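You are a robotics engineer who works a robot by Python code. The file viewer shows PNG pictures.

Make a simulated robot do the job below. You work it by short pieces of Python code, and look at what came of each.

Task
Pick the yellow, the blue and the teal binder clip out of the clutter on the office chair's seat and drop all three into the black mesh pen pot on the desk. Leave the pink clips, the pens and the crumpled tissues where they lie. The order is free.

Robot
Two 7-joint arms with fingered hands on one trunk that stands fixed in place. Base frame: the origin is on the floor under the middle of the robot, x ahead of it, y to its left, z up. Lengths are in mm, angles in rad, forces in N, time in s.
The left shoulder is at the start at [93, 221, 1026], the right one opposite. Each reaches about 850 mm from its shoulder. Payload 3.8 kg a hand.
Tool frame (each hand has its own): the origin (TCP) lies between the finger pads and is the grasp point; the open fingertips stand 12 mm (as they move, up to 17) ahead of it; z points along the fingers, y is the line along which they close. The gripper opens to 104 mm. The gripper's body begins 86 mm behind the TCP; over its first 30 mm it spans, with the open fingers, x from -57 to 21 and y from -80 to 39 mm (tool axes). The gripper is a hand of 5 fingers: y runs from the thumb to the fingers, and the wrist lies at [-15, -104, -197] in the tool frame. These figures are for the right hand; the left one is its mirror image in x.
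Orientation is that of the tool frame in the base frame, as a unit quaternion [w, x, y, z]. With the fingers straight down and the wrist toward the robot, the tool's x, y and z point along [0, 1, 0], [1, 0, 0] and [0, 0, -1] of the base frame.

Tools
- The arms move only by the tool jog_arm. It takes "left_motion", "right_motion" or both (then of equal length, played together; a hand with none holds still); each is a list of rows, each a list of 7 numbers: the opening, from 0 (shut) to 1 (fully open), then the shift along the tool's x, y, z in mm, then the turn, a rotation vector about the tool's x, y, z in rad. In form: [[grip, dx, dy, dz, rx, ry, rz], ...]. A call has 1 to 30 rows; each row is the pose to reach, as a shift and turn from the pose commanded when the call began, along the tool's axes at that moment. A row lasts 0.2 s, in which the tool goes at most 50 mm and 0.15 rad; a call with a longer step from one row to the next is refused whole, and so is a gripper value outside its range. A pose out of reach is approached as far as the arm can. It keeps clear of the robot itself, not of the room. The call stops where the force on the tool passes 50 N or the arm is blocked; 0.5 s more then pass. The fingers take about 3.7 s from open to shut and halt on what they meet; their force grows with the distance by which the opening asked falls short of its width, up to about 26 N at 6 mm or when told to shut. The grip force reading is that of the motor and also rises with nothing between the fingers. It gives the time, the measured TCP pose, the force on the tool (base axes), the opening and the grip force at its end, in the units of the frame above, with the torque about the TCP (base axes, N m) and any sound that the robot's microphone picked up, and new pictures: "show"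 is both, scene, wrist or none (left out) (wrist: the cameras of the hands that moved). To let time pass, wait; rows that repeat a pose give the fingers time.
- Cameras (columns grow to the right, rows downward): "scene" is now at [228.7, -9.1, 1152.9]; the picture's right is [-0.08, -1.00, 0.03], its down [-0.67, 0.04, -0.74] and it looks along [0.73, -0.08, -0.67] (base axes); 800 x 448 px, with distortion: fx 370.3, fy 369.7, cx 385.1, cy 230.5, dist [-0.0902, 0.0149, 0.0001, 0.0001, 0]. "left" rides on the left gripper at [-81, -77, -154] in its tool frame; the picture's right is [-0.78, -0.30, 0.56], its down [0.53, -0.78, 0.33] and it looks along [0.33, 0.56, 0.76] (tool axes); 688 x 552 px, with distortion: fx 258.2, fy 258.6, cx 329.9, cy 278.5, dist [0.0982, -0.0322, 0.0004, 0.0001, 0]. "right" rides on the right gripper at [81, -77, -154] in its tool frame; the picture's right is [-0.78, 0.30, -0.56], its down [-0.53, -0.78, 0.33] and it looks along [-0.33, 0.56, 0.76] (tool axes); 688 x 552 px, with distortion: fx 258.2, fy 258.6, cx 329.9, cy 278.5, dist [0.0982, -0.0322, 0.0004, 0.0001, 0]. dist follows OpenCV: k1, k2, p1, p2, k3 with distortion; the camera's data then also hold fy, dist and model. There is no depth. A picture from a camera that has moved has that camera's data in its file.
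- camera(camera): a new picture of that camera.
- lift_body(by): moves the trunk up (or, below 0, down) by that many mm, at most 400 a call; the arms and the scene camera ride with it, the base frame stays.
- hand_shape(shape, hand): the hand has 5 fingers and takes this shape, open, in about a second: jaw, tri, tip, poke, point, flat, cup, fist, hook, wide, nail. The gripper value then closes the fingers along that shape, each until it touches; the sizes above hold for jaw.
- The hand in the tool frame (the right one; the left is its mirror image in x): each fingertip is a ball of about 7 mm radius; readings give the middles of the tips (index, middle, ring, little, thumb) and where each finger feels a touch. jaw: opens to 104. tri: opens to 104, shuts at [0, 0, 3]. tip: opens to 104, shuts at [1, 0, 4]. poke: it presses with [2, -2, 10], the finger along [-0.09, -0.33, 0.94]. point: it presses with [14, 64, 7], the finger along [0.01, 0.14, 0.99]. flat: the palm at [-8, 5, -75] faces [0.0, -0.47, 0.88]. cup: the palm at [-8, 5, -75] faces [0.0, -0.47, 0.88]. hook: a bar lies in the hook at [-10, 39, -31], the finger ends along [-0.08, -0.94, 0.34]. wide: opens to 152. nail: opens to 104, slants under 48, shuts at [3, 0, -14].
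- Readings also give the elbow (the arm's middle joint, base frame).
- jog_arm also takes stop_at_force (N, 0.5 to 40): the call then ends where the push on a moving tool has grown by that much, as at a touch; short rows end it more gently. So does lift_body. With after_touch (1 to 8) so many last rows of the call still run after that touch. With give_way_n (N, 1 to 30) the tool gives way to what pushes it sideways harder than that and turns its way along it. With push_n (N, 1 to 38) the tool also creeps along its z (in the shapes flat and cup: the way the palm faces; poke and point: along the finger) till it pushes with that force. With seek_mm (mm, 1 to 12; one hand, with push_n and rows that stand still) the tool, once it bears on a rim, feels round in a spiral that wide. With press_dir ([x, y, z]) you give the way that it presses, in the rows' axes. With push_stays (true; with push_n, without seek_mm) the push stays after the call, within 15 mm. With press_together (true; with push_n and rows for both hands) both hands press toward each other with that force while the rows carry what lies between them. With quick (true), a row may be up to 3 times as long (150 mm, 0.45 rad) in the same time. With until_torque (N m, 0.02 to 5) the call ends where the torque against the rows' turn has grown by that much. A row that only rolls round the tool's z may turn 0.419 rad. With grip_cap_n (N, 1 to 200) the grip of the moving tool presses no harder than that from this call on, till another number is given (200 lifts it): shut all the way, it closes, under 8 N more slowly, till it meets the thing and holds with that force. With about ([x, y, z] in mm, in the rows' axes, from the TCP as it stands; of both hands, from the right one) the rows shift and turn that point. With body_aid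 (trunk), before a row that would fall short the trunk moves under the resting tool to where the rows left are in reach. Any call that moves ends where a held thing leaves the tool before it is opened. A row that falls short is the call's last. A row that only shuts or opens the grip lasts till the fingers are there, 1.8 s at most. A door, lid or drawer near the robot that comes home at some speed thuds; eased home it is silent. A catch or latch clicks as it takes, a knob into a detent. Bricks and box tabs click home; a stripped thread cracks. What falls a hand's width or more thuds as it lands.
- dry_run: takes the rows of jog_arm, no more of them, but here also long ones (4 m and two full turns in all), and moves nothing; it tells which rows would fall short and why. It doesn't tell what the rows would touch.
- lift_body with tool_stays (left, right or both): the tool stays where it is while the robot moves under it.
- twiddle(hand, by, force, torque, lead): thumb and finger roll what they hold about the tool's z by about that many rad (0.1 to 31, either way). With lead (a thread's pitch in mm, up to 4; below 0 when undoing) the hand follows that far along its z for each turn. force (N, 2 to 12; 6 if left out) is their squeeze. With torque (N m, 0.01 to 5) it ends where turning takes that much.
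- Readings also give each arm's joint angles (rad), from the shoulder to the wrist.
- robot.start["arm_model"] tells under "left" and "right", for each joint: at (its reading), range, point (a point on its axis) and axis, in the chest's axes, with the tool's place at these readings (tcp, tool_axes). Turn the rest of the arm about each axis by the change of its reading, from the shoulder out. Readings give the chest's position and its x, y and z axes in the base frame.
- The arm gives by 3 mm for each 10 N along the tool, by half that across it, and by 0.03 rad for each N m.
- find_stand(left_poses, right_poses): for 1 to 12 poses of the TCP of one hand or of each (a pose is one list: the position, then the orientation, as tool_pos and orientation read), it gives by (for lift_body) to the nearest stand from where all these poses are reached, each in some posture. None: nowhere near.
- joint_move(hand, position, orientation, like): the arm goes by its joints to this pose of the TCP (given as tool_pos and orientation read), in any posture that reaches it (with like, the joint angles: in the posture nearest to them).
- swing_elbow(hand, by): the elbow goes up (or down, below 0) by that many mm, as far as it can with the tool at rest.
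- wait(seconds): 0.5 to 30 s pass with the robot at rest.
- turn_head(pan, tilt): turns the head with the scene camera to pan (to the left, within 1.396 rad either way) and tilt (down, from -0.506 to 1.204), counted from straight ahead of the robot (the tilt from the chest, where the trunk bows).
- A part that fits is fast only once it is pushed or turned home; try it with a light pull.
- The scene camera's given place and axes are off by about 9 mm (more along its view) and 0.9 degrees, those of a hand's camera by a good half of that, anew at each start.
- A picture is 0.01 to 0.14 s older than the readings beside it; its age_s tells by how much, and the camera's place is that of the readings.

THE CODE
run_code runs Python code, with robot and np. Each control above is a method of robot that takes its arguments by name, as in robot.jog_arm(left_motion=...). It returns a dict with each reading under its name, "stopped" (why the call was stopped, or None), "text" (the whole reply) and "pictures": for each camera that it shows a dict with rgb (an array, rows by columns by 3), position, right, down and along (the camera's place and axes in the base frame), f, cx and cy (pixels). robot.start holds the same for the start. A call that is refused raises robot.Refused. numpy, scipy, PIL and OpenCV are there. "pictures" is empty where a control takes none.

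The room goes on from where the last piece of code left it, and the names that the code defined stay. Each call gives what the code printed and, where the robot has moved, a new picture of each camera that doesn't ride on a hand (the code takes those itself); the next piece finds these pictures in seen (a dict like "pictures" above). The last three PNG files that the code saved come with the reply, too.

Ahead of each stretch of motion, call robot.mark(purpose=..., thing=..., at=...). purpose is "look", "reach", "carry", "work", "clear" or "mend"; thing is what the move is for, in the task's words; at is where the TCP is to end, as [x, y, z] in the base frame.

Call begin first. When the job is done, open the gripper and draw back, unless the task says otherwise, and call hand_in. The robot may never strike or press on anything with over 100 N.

Request:
begin()

```text
The code runs in /workdir/runs/start0.
time_s: 0.0
left_tool_pos: [530.7, -30.4, 1092.6]
left_orientation: [0.0, 0.707, 0.707, 0.0]
left_force: [-0.4, 0.0, -0.4]
left_torque: [-0.02, 0.0, 0.0]
left_finger_gap: 103.7
left_finger_force: 0.1
left_shape: jaw
left_fingertips: [[-4.9, 57.9, 3.1], [10.7, 58.4, 3.6], [27.7, 59.9, 0.1], [43.2, 56.9, -18.9], [0.3, -58.9, 2.2]]
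left_joint angles: [2.047, 0.169, -0.979, 1.545, 1.047, -2.011, 1.117]
left_elbow: [378.7, 247.6, 1096.9]
right_tool_pos: [330.2, -421.0, 1105.1]
right_orientation: [0.0, 0.707, 0.707, 0.0]
right_force: [0.5, 0.2, -0.2]
right_torque: [0.01, 0.03, 0.01]
right_finger_gap: 103.6
right_finger_force: 0.1
right_shape: jaw
right_fingertips: [[6.2, 58.5, 2.6], [-10.0, 59.4, 3.7], [-28.4, 58.9, 0.3], [-42.5, 57.4, -18.1], [0.1, -58.8, 2.7]]
right_joint angles: [-0.236, 1.428, 1.648, 2.049, 1.747, -2.011, 0.372]
right_elbow: [83.9, -515.8, 1016.2]
trunk travel left (down, up): [-120.0, 336.0]
chest position: [53.8, -0.1, 1036.8]
chest axes: [[0.9568, 0.0, -0.2907], [0.0, 1.0, 0.0001], [0.2907, -0.0001, 0.9568]]
head pan, tilt: [-0.087, 0.447]
at 0 s; pictures: scene
```

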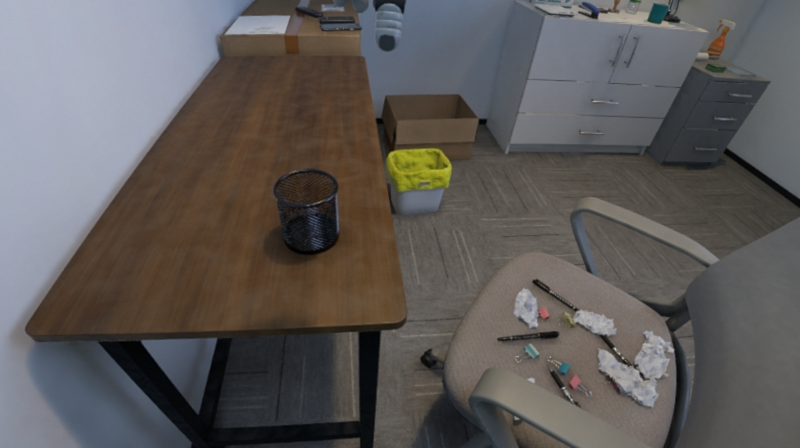

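```python
from PIL import Image
import cv2
s=robot.start
print({k:(v if k not in('pictures',) else list(v)) for k,v in s.items() if k!='text'})
P={}
for c in ['scene','left','right']:
    r=robot.camera(camera=c); p=r['pictures'][c]; P[c]=p
    print(c,{k:v for k,v in p.items() if k!='rgb'})
def crop(p,x0,y0,x1,y1,k,name):
    im=Image.fromarray(p['rgb'][y0:y1,x0:x1]).resize(((x1-x0)*k,(y1-y0)*k),Image.BICUBIC); im.save(name)
crop(P['scene'],470,250,710,448,5,'a.png')
Image.fromarray(P['left']['rgb']).save('l.png');Image.fromarray(P['right']['rgb']).save('r.png')
```

```text
{'stopped': None, 'time_s': 0.0, 'left_tool_pos': [530.7, -30.4, 1092.6], 'left_orientation': [0.0, 0.707, 0.707, 0.0], 'left_force': [-0.4, 0.0, -0.4], 'left_torque': [-0.02, 0.0, 0.0], 'left_finger_gap': 103.7, 'left_finger_force': 0.1, 'left_shape': 'jaw', 'left_fingertips': [[-4.9, 57.9, 3.1], [10.7, 58.4, 3.6], [27.7, 59.9, 0.1], [43.2, 56.9, -18.9], [0.3, -58.9, 2.2]], 'left_joint angles': [2.047, 0.169, -0.979, 1.545, 1.047, -2.011, 1.117], 'left_elbow': [378.7, 247.6, 1096.9], 'right_tool_pos': [330.2, -421.0, 1105.1], 'right_orientation': [0.0, 0.707, 0.707, 0.0], 'right_force': [0.5, 0.2, -0.2], 'right_torque': [0.01, 0.03, 0.01], 'right_finger_gap': 103.6, 'right_finger_force': 0.1, 'right_shape': 'jaw', 'right_fingertips': [[6.2, 58.5, 2.6], [-10.0, 59.4, 3.7], [-28.4, 58.9, 0.3], [-42.5, 57.4, -18.1], [0.1, -58.8, 2.7]], 'right_joint angles': [-0.236, 1.428, 1.648, 2.049, 1.747, -2.011, 0.372], 'right_elbow': [83.9, -515.8, 1016.2], 'trunk travel left (down, up)': [-120.0, 336.0], 'chest position': [53.8, -0.1, 1036.8], 'chest axes': [[0.9568, 0.0, -0.2907], [0.0, 1.0, 0.0001], [0.2907, -0.0001, 0.9568]], 'head pan, tilt': [-0.087, 0.447], 'pictures': ['scene', 'right', 'left'], 'arm_model':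 {'left': {'at': [2.04692, 0.16982, -0.97861, 1.54531, 1.04772, -2.0101, 1.11631], 'range': [[-1.15192, 2.96706], [-0.40143, 2.56563], [-2.56563, 2.56563], [0.03491, 2.51327], [-2.86234, 2.86234], [-2.00713, 2.00713], [-3.00197, 3.00197]], 'point': [[39.6, 152.2, 0.2], [39.6, 221.2, 0.2], [116.4, 236.0, 39.8], [291.5, 246.4, 148.7], [306.1, 166.7, 221.7], [281.7, -14.7, 349.2], [326.2, -14.7, 316.8]], 'axis': [[0.0, -1.0, 0.0001], [-0.4586, 0.0001, 0.8886], [-0.8759, -0.169, -0.452], [0.4643, -0.5503, -0.694], [0.1092, 0.8131, -0.5718], [-0.5294, -0.4393, -0.7258], [-0.8079, -0.0001, 0.5893]], 'slides': [False, False, False, False, False, False, False], 'tcp': [439.0, -29.7, 190.8], 'tool_axes': [[-0.0003, 1.0, -0.0001], [0.9569, 0.0003, 0.2905], [0.2905, -0.0001, -0.9569]]}, 'right': {'at': [-0.23562, 1.4275, 1.64777, 2.04902, 1.74673, -2.0101, 0.37193], 'range': [[-1.15192, 2.96706], [-0.40143, 2.56563], [-2.56563, 2.56563], [0.03491, 2.51327], [-2.86234, 2.86234], [-2.00713, 2.00713], [-3.00197, 3.00197]], 'point': [[39.6, -152.0, 0.2], [39.6, -221.0, 0.2], [36.7, -307.7, -11.9], [34.5, -514.2, -11.4], [51.8, -507.6, 96.1], [86.0, -434.2, 303.9], [130.4, -434.2, 271.5]], 'axis': [[0.0, -1.0, 0.0001], [-0.9725, 0.0001, 0.2331], [-0.0333, -0.9898, -0.1387], [-0.9873, 0.011, 0.1585], [0.1532, 0.3292, 0.9318], [0.2141, -0.9316, 0.2939], [0.808, -0.0002, -0.5892]], 'slides': [False, False, False, False, False, False, False], 'tcp': [243.3, -419.2, 145.5], 'tool_axes': [[0.0001, 1.0, -0.0003], [0.9568, 0.0, 0.2907], [0.2907, -0.0003, -0.9568]]}}}
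scene {'position': array([ 228.7,   -9.1, 1152.9]), 'right': array([-0.0833, -0.9962,  0.0252]), 'down': array([-0.6741,  0.0377, -0.7377]), 'along': array([ 0.734 , -0.0784, -0.6746]), 'f': 370.3, 'cx': 385.1, 'cy': 230.5, 'fy': 369.7, 'dist': array([-0.0902,  0.0149,  0.0001,  0.0001,  0.    ]), 'model': 'radial', 'age_s': 0.028}
left {'position': array([ 455.4, -112.1, 1247.1]), 'right': array([-0.2957, -0.7767, -0.5561]), 'down': array([-0.7776,  0.5338, -0.3322]), 'along': array([ 0.5548,  0.3343, -0.7618]), 'f': 258.2, 'cx': 329.9, 'cy': 278.5, 'fy': 258.6, 'dist': array([ 0.0982, -0.0322,  0.0004,  0.0001,  0.    ]), 'model': 'radial', 'age_s': 0.022}
right {'position': array([ 253.7, -337.2, 1260.2]), 'right': array([ 0.2969, -0.7763,  0.5561]), 'down': array([-0.7764, -0.5353, -0.3327]), 'along': array([ 0.5559, -0.333 , -0.7616]), 'f': 258.2, 'cx': 329.9, 'cy': 278.5, 'fy': 258.6, 'dist': array([ 0.0982, -0.0322,  0.0004,  0.0001,  0.    ]), 'model': 'radial', 'age_s': 0.036}
at 0 s; pictures: a.png, l.png, r.png
```

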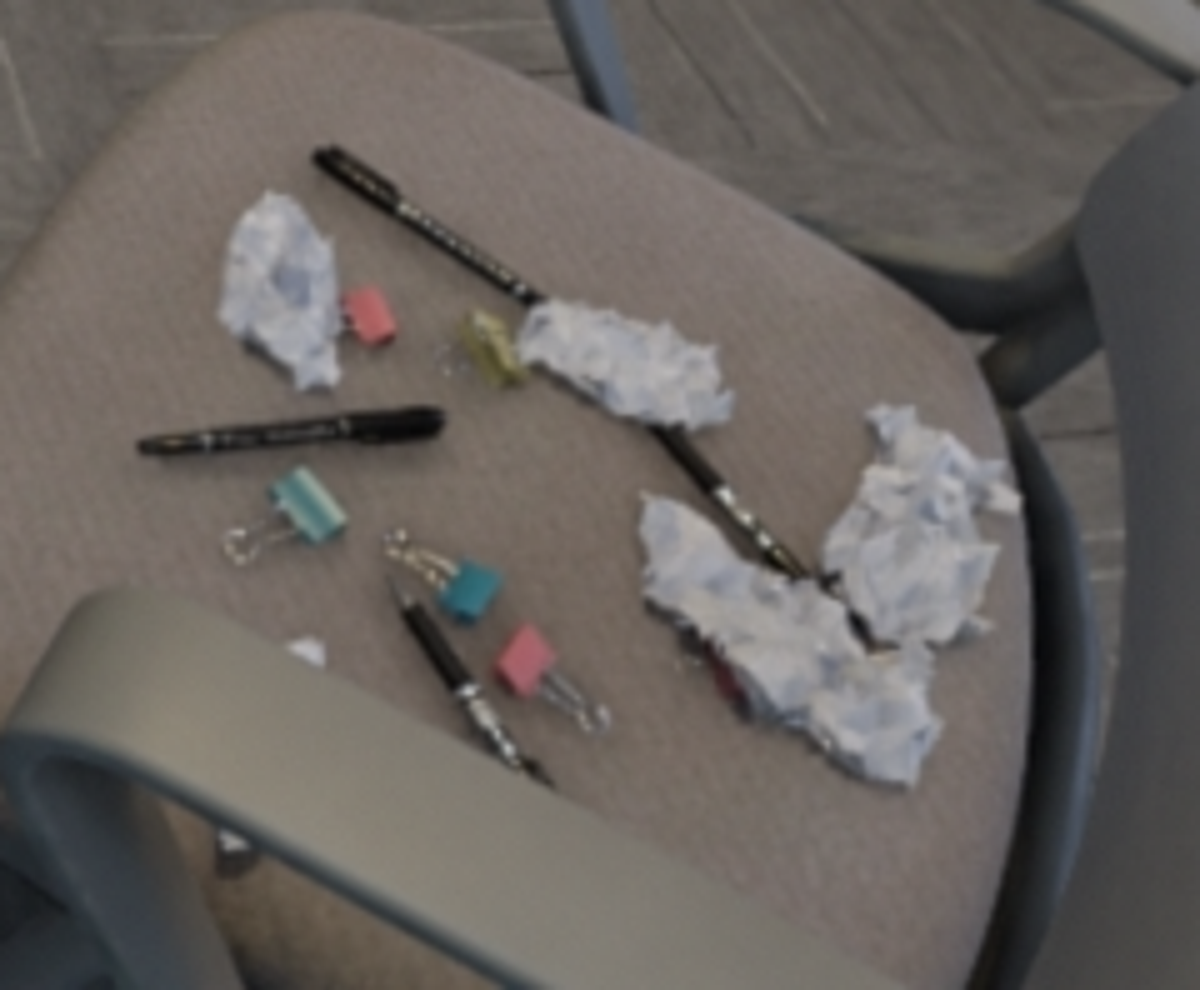

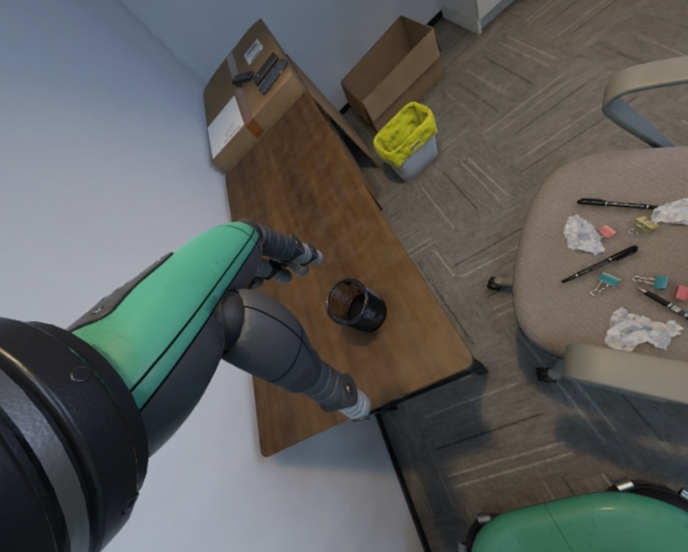

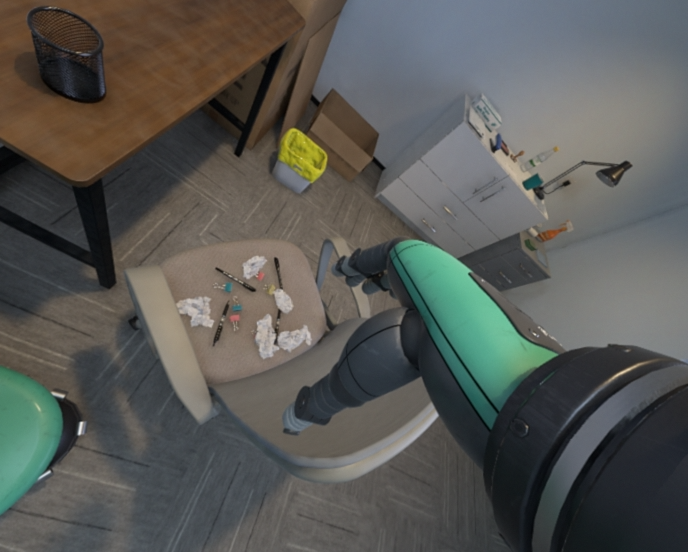

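```python
from PIL import ImageDraw
def crop(p,x0,y0,x1,y1,k,name,grid=10,pts=None):
    im=Image.fromarray(p['rgb'][y0:y1,x0:x1]).resize(((x1-x0)*k,(y1-y0)*k),Image.BICUBIC)
    d=ImageDraw.Draw(im)
    if grid:
        for x in range((x0//grid+1)*grid,x1,grid):
            X=(x-x0+.5)*k; d.line([X,0,X,8],fill='yellow'); d.text((X-8,9),str(x),fill='yellow')
        for y in range((y0//grid+1)*grid,y1,grid):
            Y=(y-y0+.5)*k; d.line([0,Y,8,Y],fill='yellow'); d.text((10,Y-5),str(y),fill='yellow')
    if pts is not None:
        for q in pts:
            X=(q[0]-x0+.5)*k;Y=(q[1]-y0+.5)*k; d.ellipse([X-2,Y-2,X+2,Y+2],fill='red')
    im.save(name)
def ray(p,u,v):
    K=np.array([[p['f'],0,p['cx']],[0,p['fy'],p['cy']],[0,0,1]])
    x,y=cv2.undistortPointsIter(np.array([[[u,v]]],float),K,np.array(p['dist']),None,None,(3,100,1e-9))[0,0]
    d=x*p['right']+y*p['down']+p['along']; return np.array(p['position']),d/np.linalg.norm(d)
def proj(p,X):
    X=np.atleast_2d(X)-p['position']
    K=np.array([[p['f'],0,p['cx']],[0,p['fy'],p['cy']],[0,0,1]])
    C=np.stack([X@p['right'],X@p['down'],X@p['along']],1)
    return cv2.projectPoints(C,np.zeros(3),np.zeros(3),K,np.array(p['dist']))[0][:,0]
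def onz(p,u,v,z):
    o,d=ray(p,u,v); return o+d*(z-o[2])/d[2]
def tri(obs):
    A=np.zeros((3,3));b=np.zeros(3);R=[ray(*o) for o in obs]
    for o,d in R:
        M=np.eye(3)-np.outer(d,d);A+=M;b+=M@o
    X=np.linalg.solve(A,b)
    return X.round(1),[round(float(np.linalg.norm(np.cross(X-o,d))),1) for o,d in R]
crop(P['left'],548,180,688,360,6,'a.png')
crop(P['right'],170,240,320,370,7,'b.png')
crop(P['scene'],250,150,370,270,7,'c.png')
```

```text
at 0 s; pictures: a.png, b.png, c.png
```

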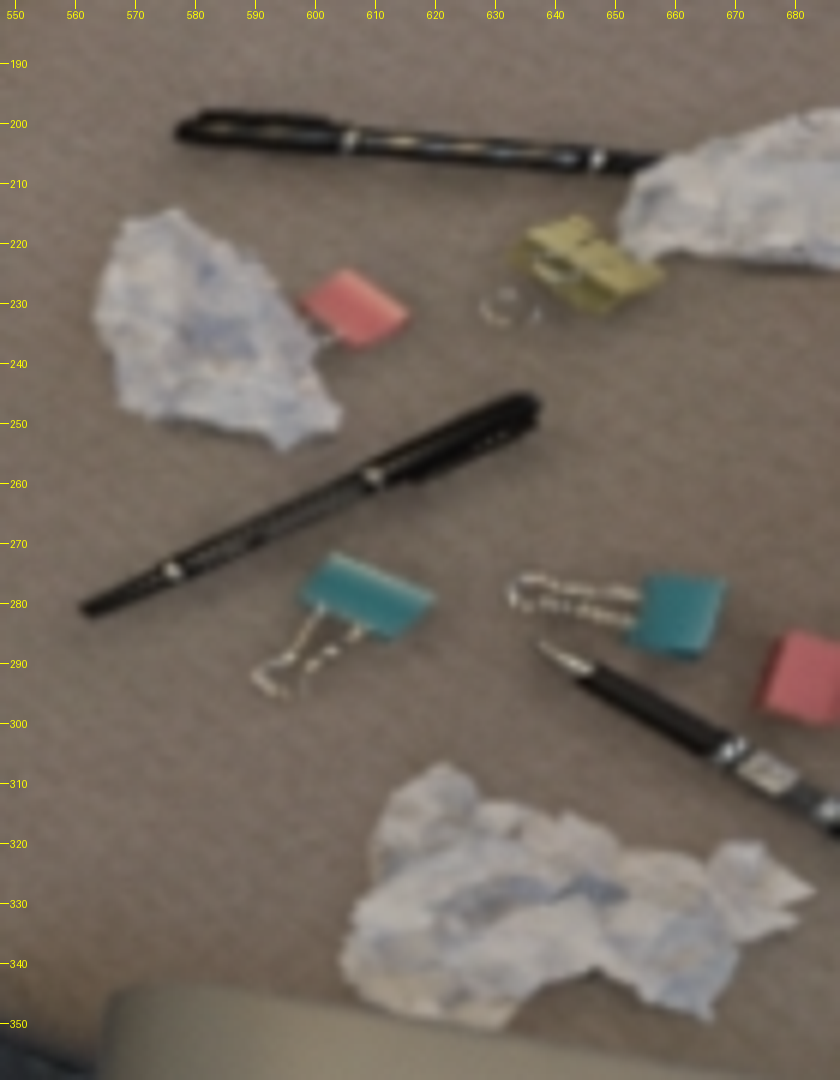

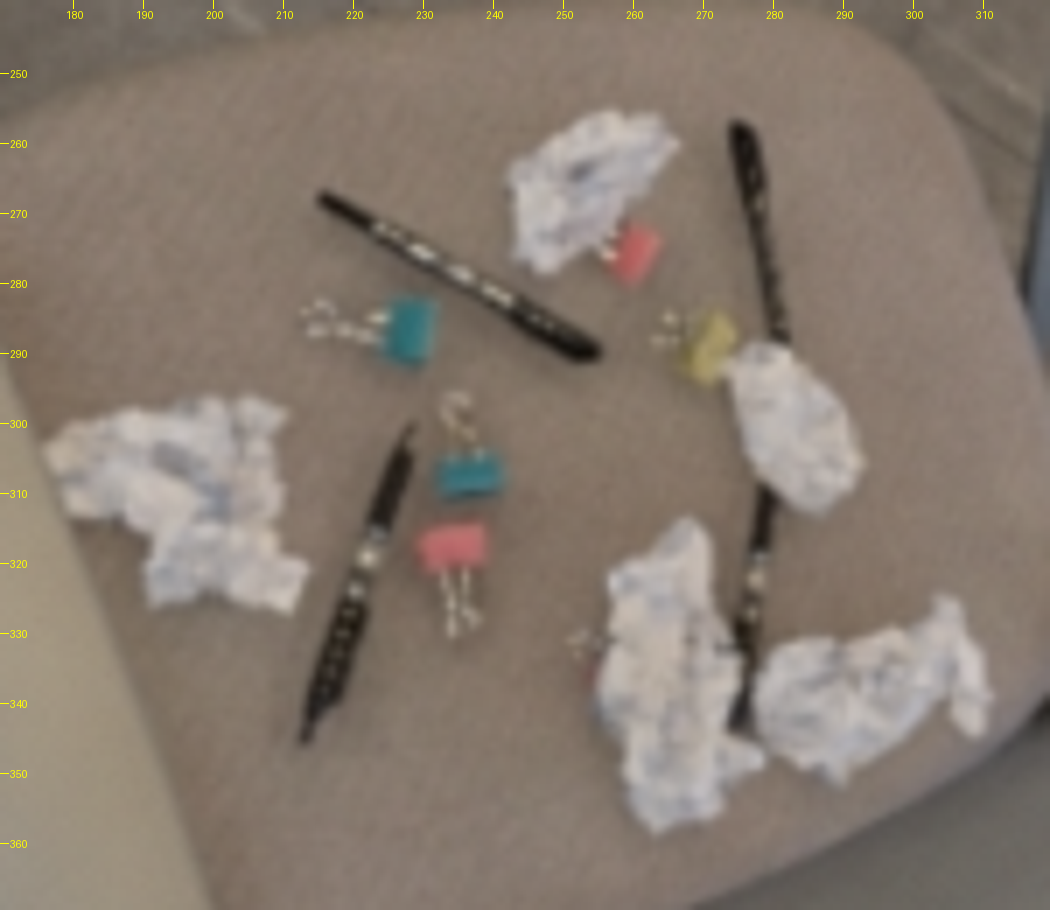

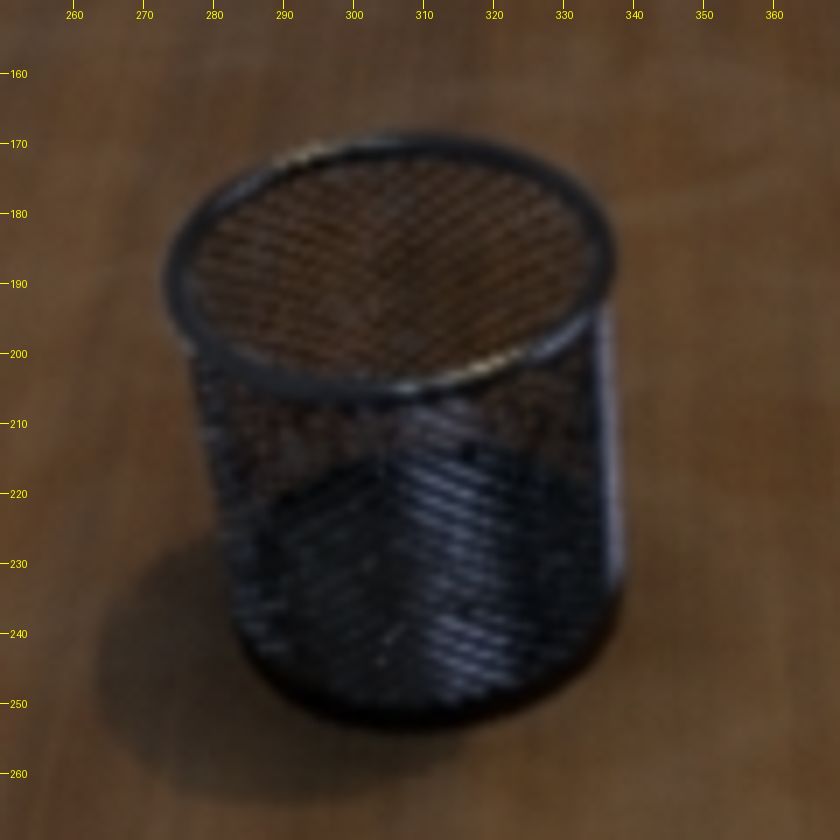

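```python
S,L,R=P['scene'],P['left'],P['right']
def sc(x,y): return (470+x/5-.5,250+y/5-.5)
F={'teal':(sc(308,505),(608.5,278.5),(228,287)),
'blue':(sc(470,590),(660.5,282),(236.5,307.5)),
'yellow':(sc(492,347),(645,223),(271,289)),
'pink1':(sc(370,315),(606.5,230.5),(260.3,275.7)),
'penA0':(sc(138,447),(561,281),(215,267.5)),
'penA1':(sc(445,420),(637.5,247),(255,290.3)),
'penB0':(sc(315,153),(577,201),(275,257)),
'penCtip':(sc(390,578),(637.5,287),(228.3,300.3)),
'tealloop':(sc(240,545),(594,292),(215,285)),
'blueloop':(sc(398,543),(636,278),(234.5,298)),
}
for k,(a,b,c) in F.items():
    print(k,tri([(S,*a),(L,*b),(R,*c)]),tri([(L,*b),(R,*c)]))
crop(P['left'],310,260,400,350,9,'a.png')
crop(P['right'],10,0,130,120,7,'b.png')
```

```text
teal (array([ 607.6, -382.7,  430.9]), [1.9, 8.8, 7.2]) (array([ 605.2, -381.9,  439.8]), [7.8, 7.8])
blue (array([ 560.2, -437.5,  433.9]), [1.8, 8.3, 6.6]) (array([ 558.5, -436. ,  442.7]), [7.3, 7.3])
yellow (array([ 681.5, -507. ,  428.1]), [3.3, 9.4, 6.8]) (array([ 676.4, -504.2,  441.1]), [7.7, 7.7])
pink1 (array([ 704.2, -451.9,  429.4]), [2.5, 9.6, 7.5]) (array([ 699.9, -450.1,  440.4]), [8.3, 8.3])
penA0 (array([ 646.8, -317.9,  423.9]), [1.7, 9.1, 7.6]) (array([ 644.2, -317.7,  432.3]), [8.2, 8.2])
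penA1 (array([ 640.5, -459.6,  437.5]), [2.5, 8.5, 6.1]) (array([ 637.1, -457.4,  449.1]), [7.0, 7.0])
penB0 (array([ 804.8, -463.7,  429. ]), [3.5, 10.0, 7.5]) (array([ 797.7, -461.6,  441.9]), [8.3, 8.3])
penCtip (array([ 569. , -404.9,  433. ]), [1.7, 8.4, 7.0]) (array([ 567.1, -404.1,  440.8]), [7.6, 7.6])
tealloop (array([ 595.1, -347.7,  424.5]), [1.2, 8.5, 7.3]) (array([ 593.8, -347.3,  430.6]), [7.8, 7.8])
blueloop (array([ 586.8, -417.4,  428.8]), [1.8, 8.3, 6.8]) (array([ 584.7, -416.3,  436.9]), [7.4, 7.4])
at 0 s; pictures: a.png, b.png
```

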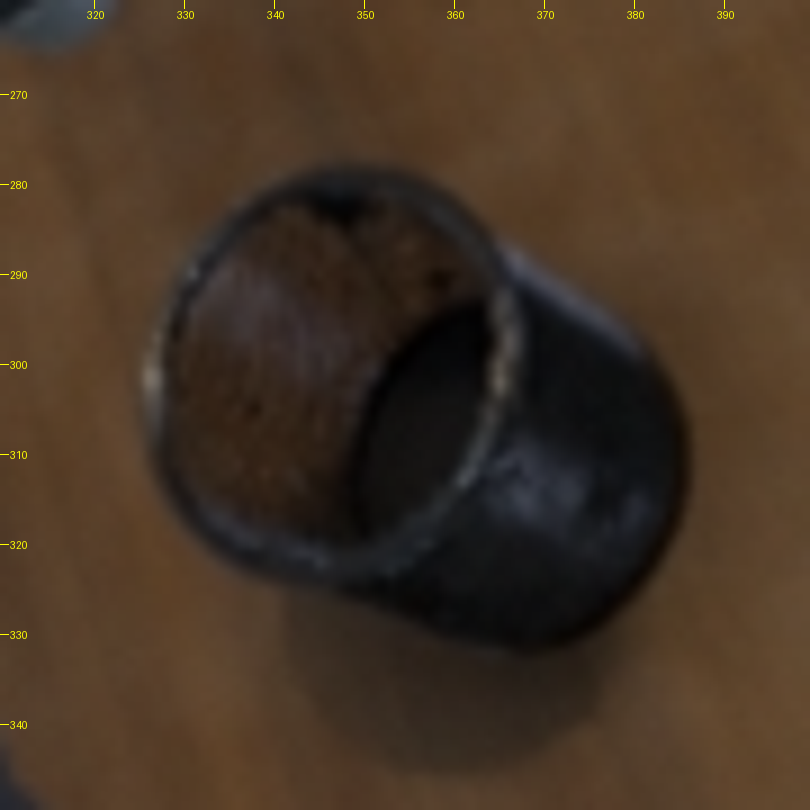

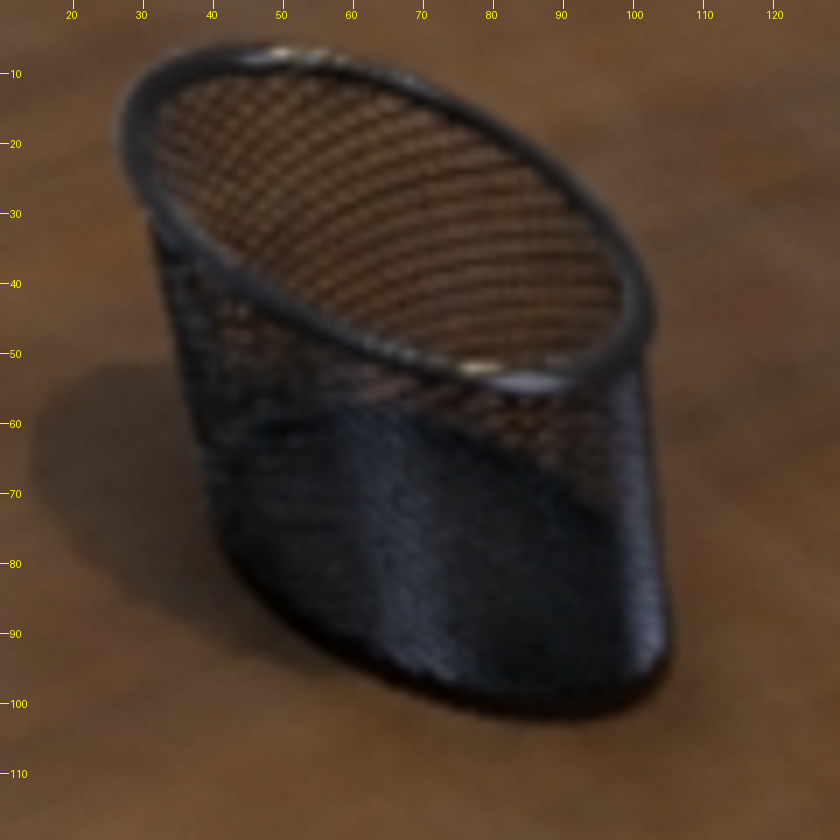

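```python
print('rim',tri([(S,305.3,187.5),(L,346.5,301),(R,66,31.5)]))
print('base',tri([(S,310,233),(L,367,312),(R,73,80)]))
Image.fromarray(S['rgb']).resize((1600,896),Image.BICUBIC).save('c.png')
crop(L,400,0,688,460,3,'a.png',20)
crop(R,0,130,460,500,3,'b.png',20)
q=[0,.707,.707,0]
for pos in ([607,-383,430],[560,-437,430],[680,-507,430],[630,60,900]):
    print(pos,robot.find_stand(right_poses=[pos+q])['text'])
```

```text
rim (array([699.2,  64.9, 810.9]), [5.0, 4.0, 7.2])
base (array([700.6,  67.7, 714.6]), [4.6, 4.9, 6.4])
[607, -383, 430] by: -100.0
[560, -437, 430] by: -100.0
[680, -507, 430] by: None
[630, 60, 900] by: 0.0
at 0 s; pictures: scene, c.png, a.png, b.png
```

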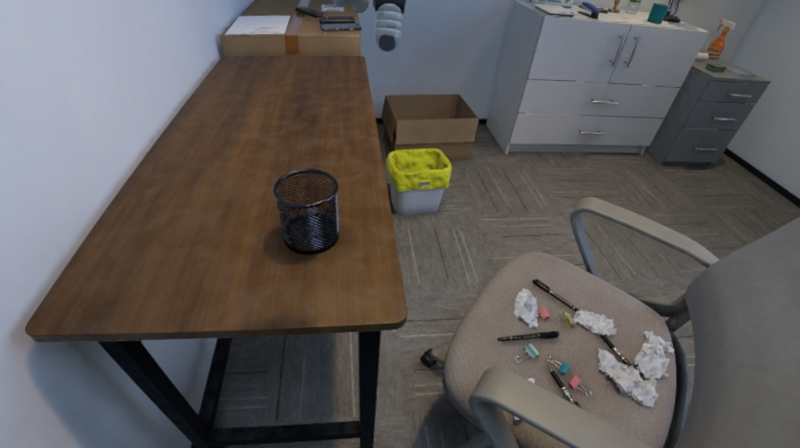

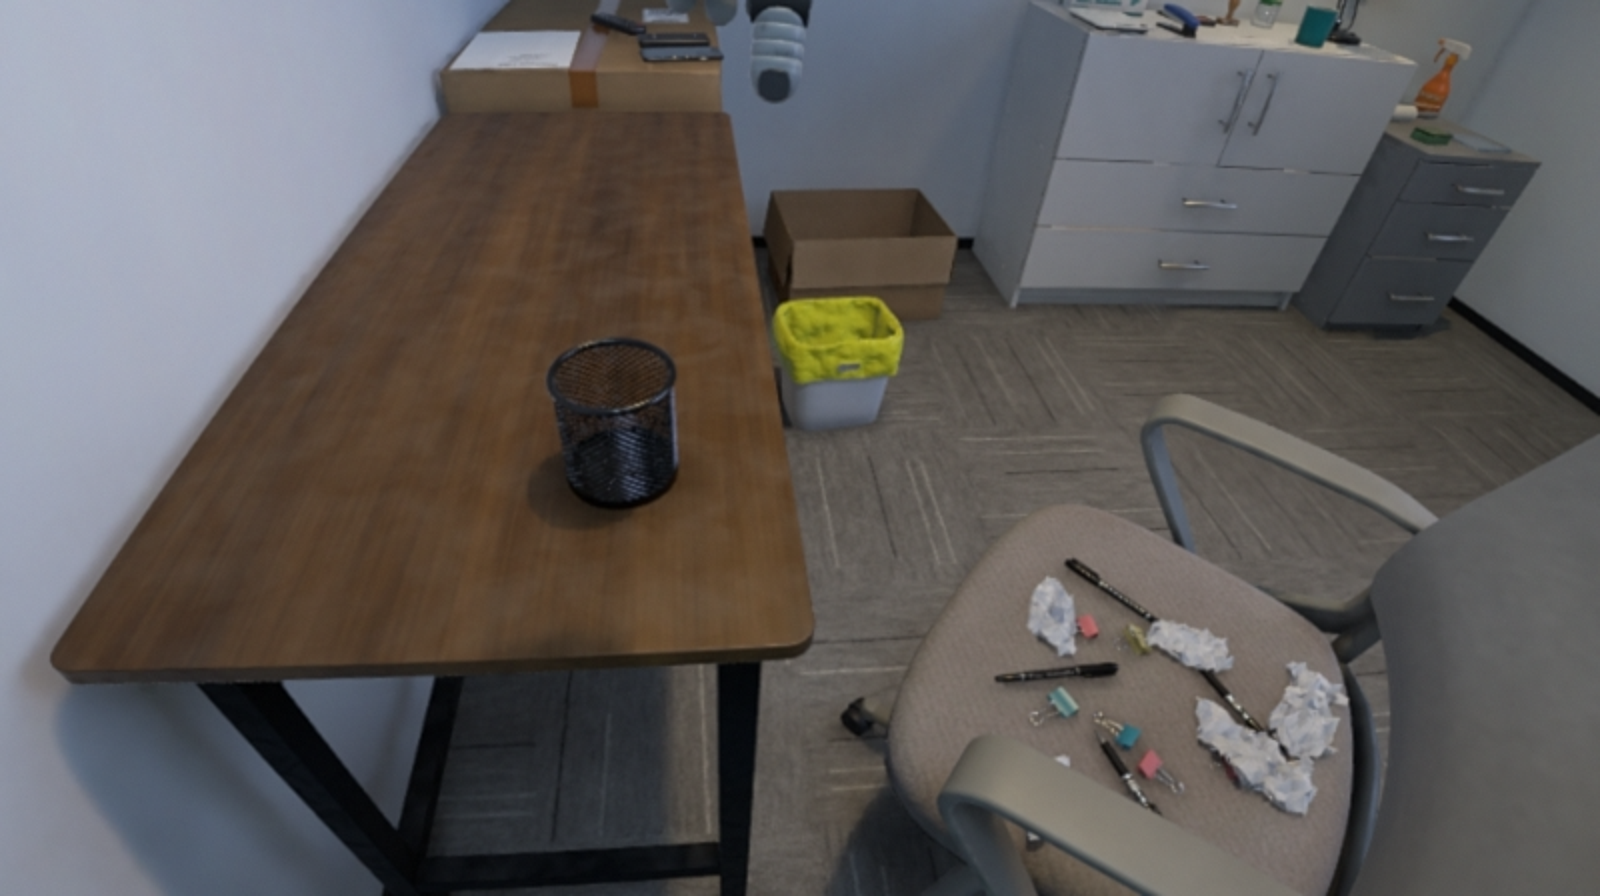

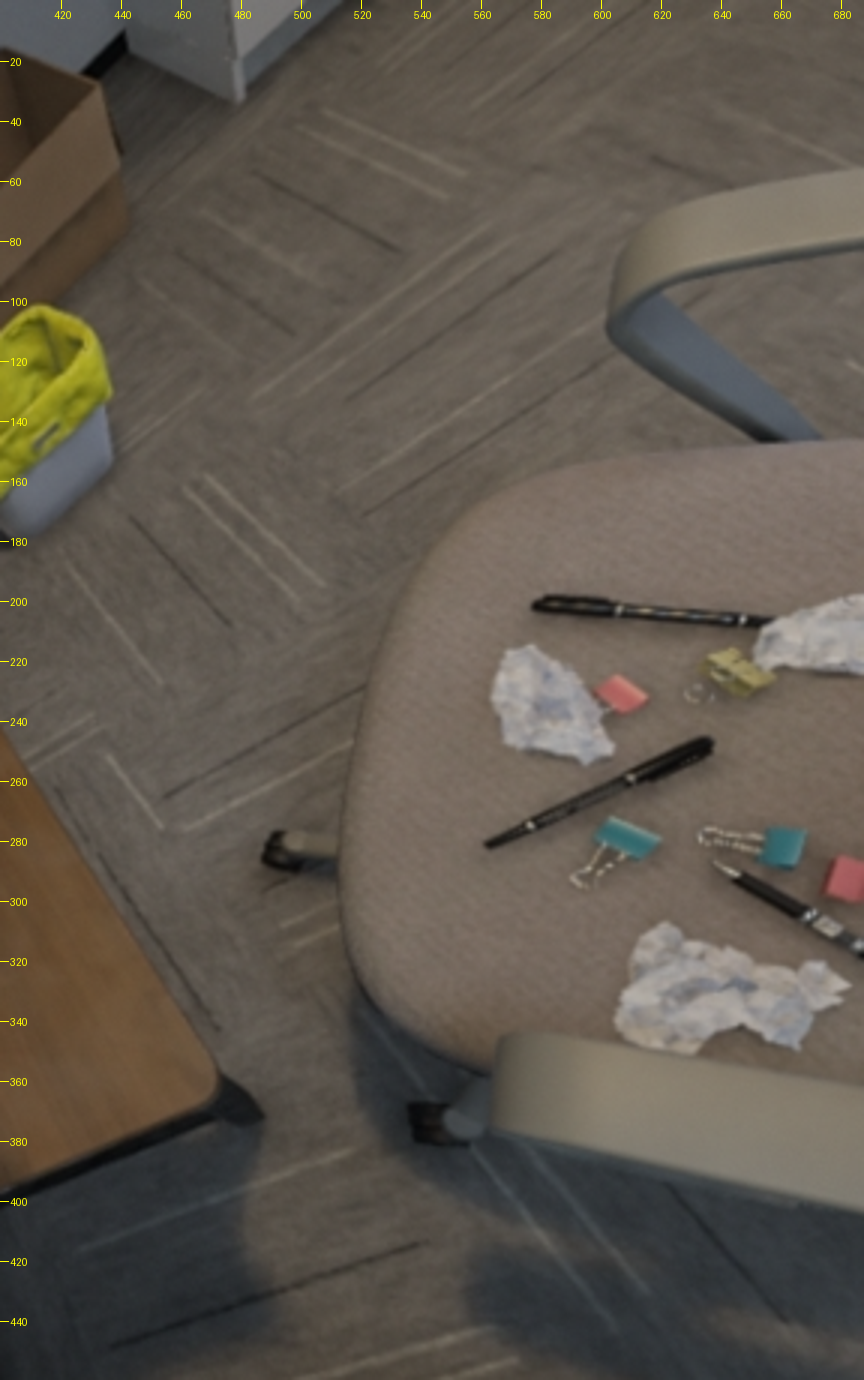

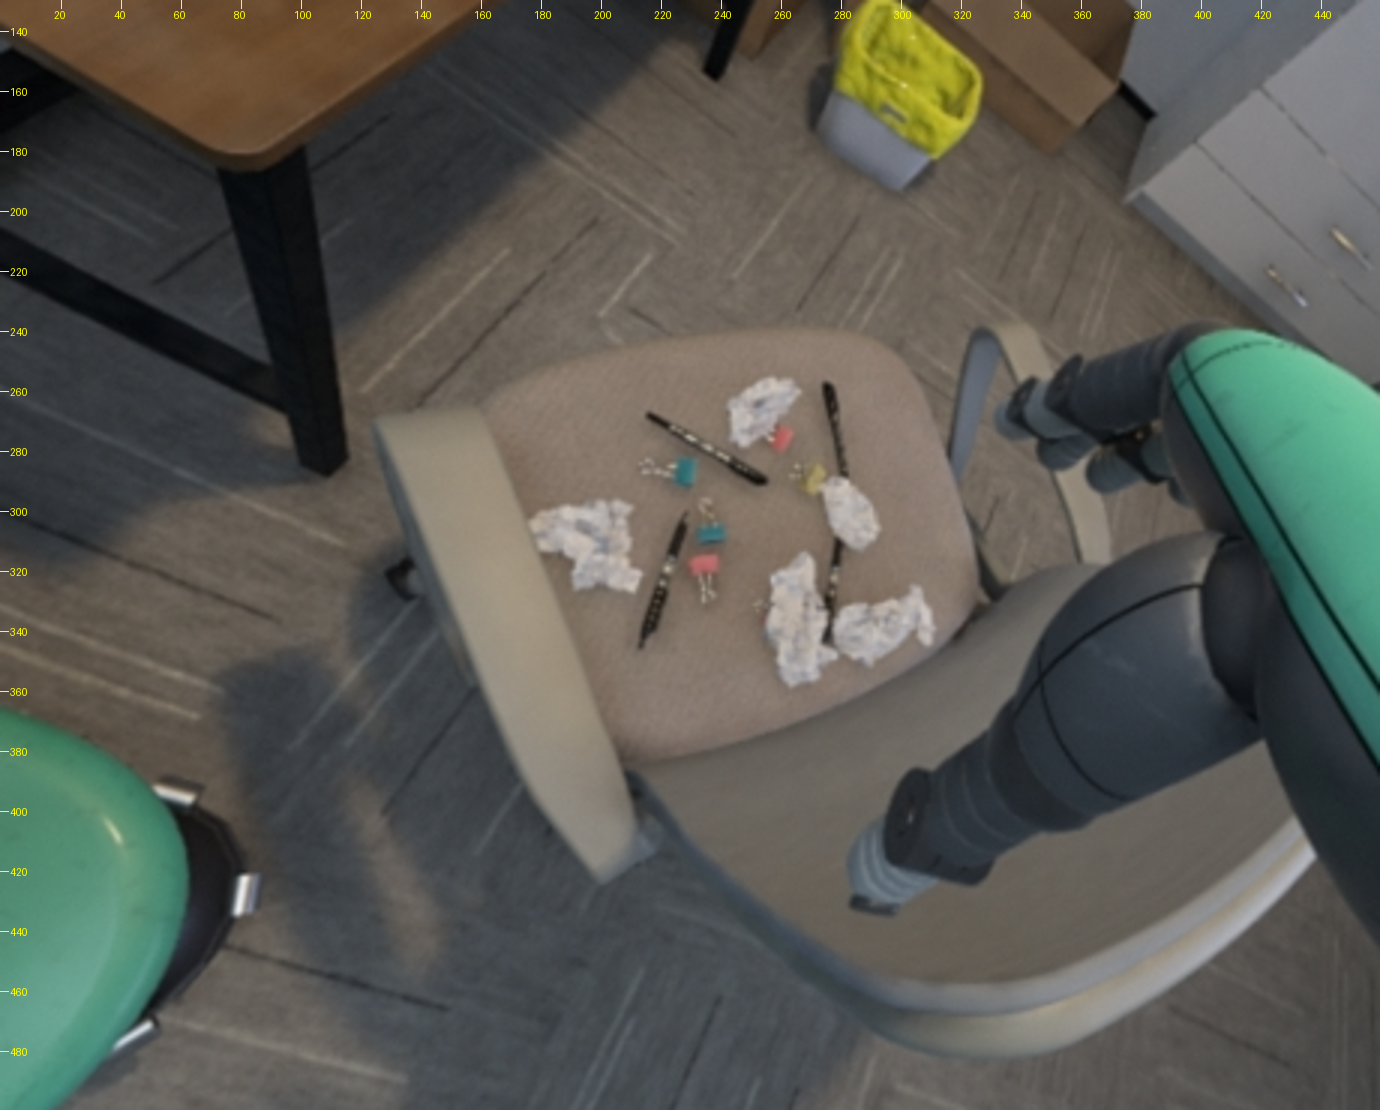

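```python
robot.mark(purpose='look',thing="office chair's seat and back",at=[330,-421,1105])
r=robot.turn_head(pan=-0.85,tilt=0.6)
S2=robot.camera(camera='scene')['pictures']['scene']
print({k:v for k,v in S2.items() if k!='rgb'})
crop(S2,0,0,800,448,2,'a.png',20)
```

```text
{'position': array([ 188.1,  -74.4, 1149. ]), 'right': array([-0.7187, -0.6602,  0.2183]), 'down': array([-0.5963,  0.4238, -0.6818]), 'along': array([ 0.3576, -0.6201, -0.6982]), 'f': 370.3, 'cx': 385.1, 'cy': 230.5, 'fy': 369.7, 'dist': array([-0.0902,  0.0149,  0.0001,  0.0001,  0.    ]), 'model': 'radial', 'age_s': 0.035}
at 2 s; pictures: scene, a.png
```

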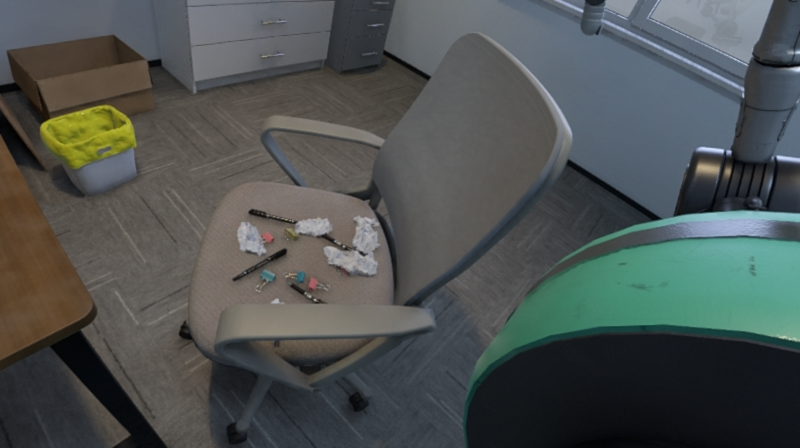

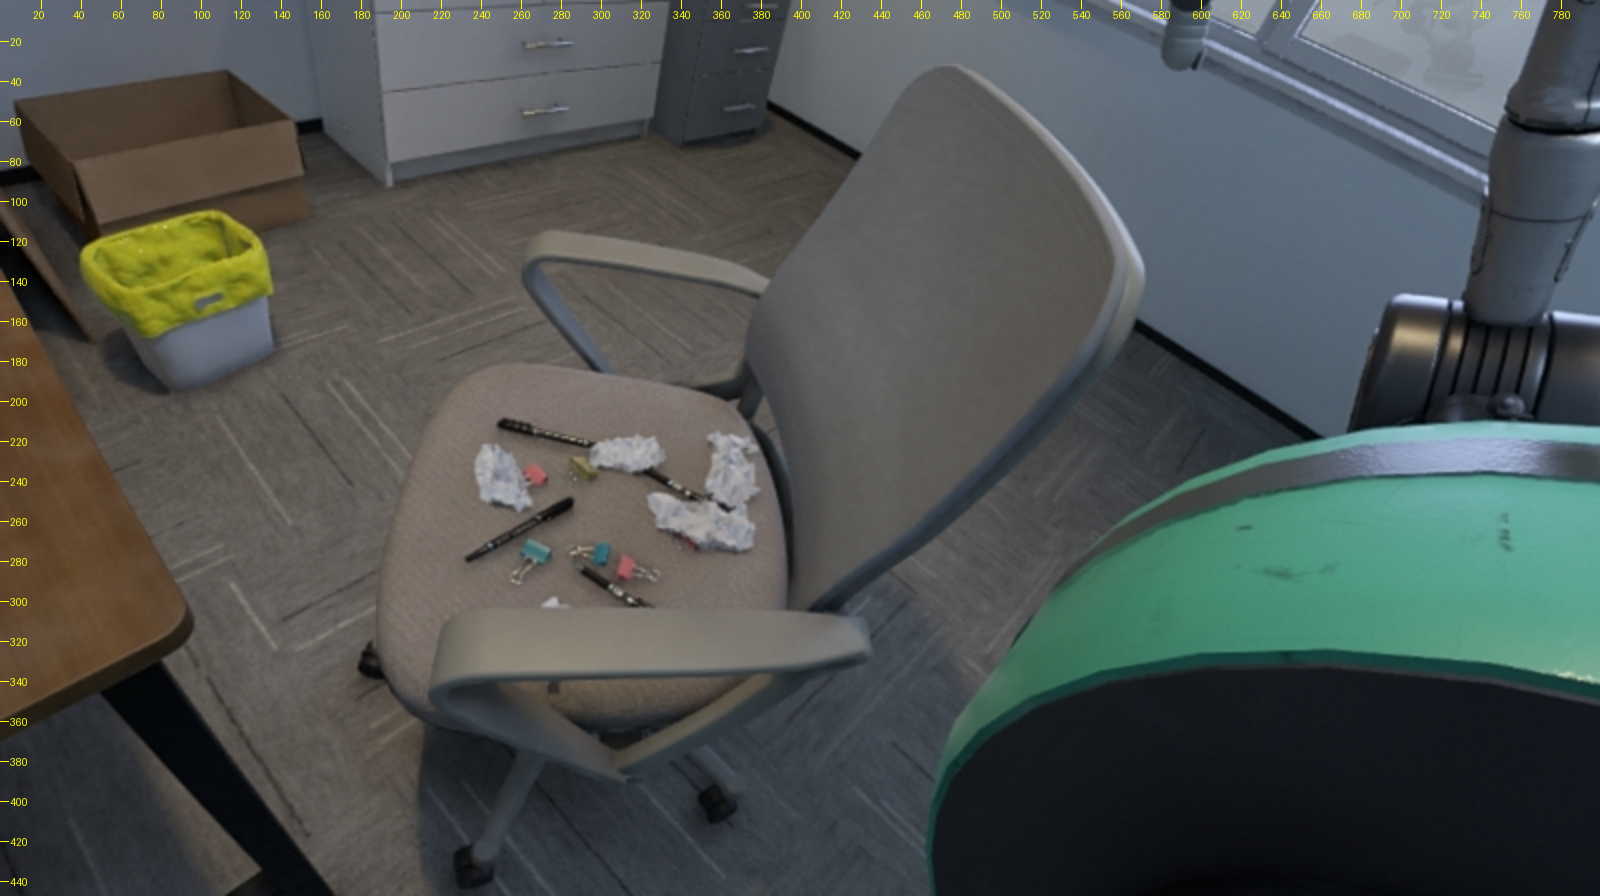

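```python
print('arm front inner',tri([(S2,228,305),(R,159,267),(L,568,345),(S,491,369)]))
print('arm front outer',tri([(S2,217,343),(R,126,270),(L,565,377),(S,471,399)]))
print('arm rear outer',tri([(S2,434,328),(R,200,423)]))
for uv in [(300,474),(315,478),(330,480),(345,478)]:
    print('back top near',tri([(S2,570,138),(R,*uv)]))
print('desk corner',tri([(S2,93,305),(R,82,181),(L,471,362),(S,405,318)]))
print('far arm front',tri([(S2,265,125),(L,607,95),(S,577,207),(R,330,238)]))
print('back top far',onz(S2,475,34,900))
for uv in [(560,160),(530,200),(480,250),(440,283)]:
    # near side edge of back
    o,d=ray(S2,*uv)
    print(uv,[( (o+d*t).round(),proj(R,o+d*t).round()) for t in (550,600,650,700,750)])
from scipy.spatial.transform import Rotation as Rot
R0=np.array([[0,1,0],[1,0,0],[0,0,-1.]]).T
def ori(yaw,tx=0,ty=0):
    # yaw: heading of tool y in base (deg); tx: tilt about tool x, ty: about tool y
    return Rot.from_euler('z',yaw,degrees=True).as_matrix()@R0@Rot.from_euler('YX',[ty,tx],degrees=True).as_matrix()
def quat(M):
    x,y,z,w=Rot.from_matrix(M).as_quat(); return [w,x,y,z]
def mat(q): return Rot.from_quat([q[1],q[2],q[3],q[0]]).as_matrix()
for n,pos in (('teal',[607,-383,430]),('blue',[560,-437,430]),('yellow',[680,-507,430])):
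    print(n,[(y,robot.find_stand(right_poses=[pos+quat(ori(y))])['by']) for y in range(-120,91,15)])
```

```text
arm front inner (array([ 505.8, -221.2,  585.9]), [10.4, 7.5, 5.0, 6.4])
arm front outer (array([ 464.5, -178.7,  576.7]), [9.4, 2.8, 3.4, 7.9])
arm rear outer (array([ 254.7, -474.8,  578.2]), [3.0, 3.0])
back top near (array([ 244.2, -501. ,  985.2]), [0.6, 0.6])
back top near (array([ 246.1, -523.9,  976.7]), [1.7, 1.7])
back top near (array([ 249.1, -549.2,  967. ]), [2.1, 2.1])
back top near (array([ 254.2, -577.6,  955.8]), [0.7, 0.7])
desk corner (array([524.6, -70.1, 720.2]), [10.3, 5.6, 1.7, 5.3])
far arm front (array([ 904.4, -572.4,  598.1]), [13.8, 8.8, 8.9, 13.5])
back top far [  654.25286636 -1014.66810822   900.        ]
(560, 160) [(array([ 250., -573.,  925.]), array([[326., 474.]])), (array([ 255., -618.,  905.]), array([[345., 476.]])), (array([ 261., -664.,  884.]), array([[361., 478.]])), (array([ 267., -709.,  864.]), array([[375., 479.]])), (array([ 272., -754.,  843.]), array([[386., 480.]]))]
(530, 200) [(array([ 250., -542.,  866.]), array([[285., 457.]])), (array([ 256., -585.,  841.]), array([[303., 459.]])), (array([ 262., -627.,  815.]), array([[318., 460.]])), (array([ 267., -670.,  789.]), array([[330., 461.]])), (array([ 273., -712.,  764.]), array([[341., 462.]]))]
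(480, 250) [(array([ 263., -483.,  788.]), array([[235., 426.]])), (array([ 270., -520.,  756.]), array([[251., 428.]])), (array([ 277., -557.,  723.]), array([[265., 429.]])), (array([ 283., -594.,  690.]), array([[276., 430.]])), (array([ 290., -631.,  657.]), array([[286., 431.]]))]
(440, 283) [(array([ 277., -429.,  738.]), array([[201., 403.]])), (array([ 285., -461.,  701.]), array([[217., 404.]])), (array([ 294., -493.,  663.]), array([[230., 405.]])), (array([ 302., -526.,  626.]), array([[241., 406.]])), (array([ 310., -558.,  589.]), array([[250., 407.]]))]
teal [(-120, -100.0), (-105, -100.0), (-90, -100.0), (-75, -100.0), (-60, -100.0), (-45, -100.0), (-30, -100.0), (-15, -100.0), (0, -100.0), (15, -100.0), (30, -100.0), (45, -100.0), (60, -100.0), (75, -100.0), (90, None)]
blue [(-120, -100.0), (-105, -100.0), (-90, -100.0), (-75, -100.0), (-60, -100.0), (-45, -100.0), (-30, -100.0), (-15, -100.0), (0, -100.0), (15, -100.0), (30, -100.0), (45, -100.0), (60, -100.0), (75, -100.0), (90, None)]
yellow [(-120, None), (-105, None), (-90, None), (-75, None), (-60, -100.0), (-45, -100.0), (-30, -100.0), (-15, -100.0), (0, None), (15, None), (30, None), (45, None), (60, None), (75, None), (90, None)]
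at 2 s; pictures: scene
```

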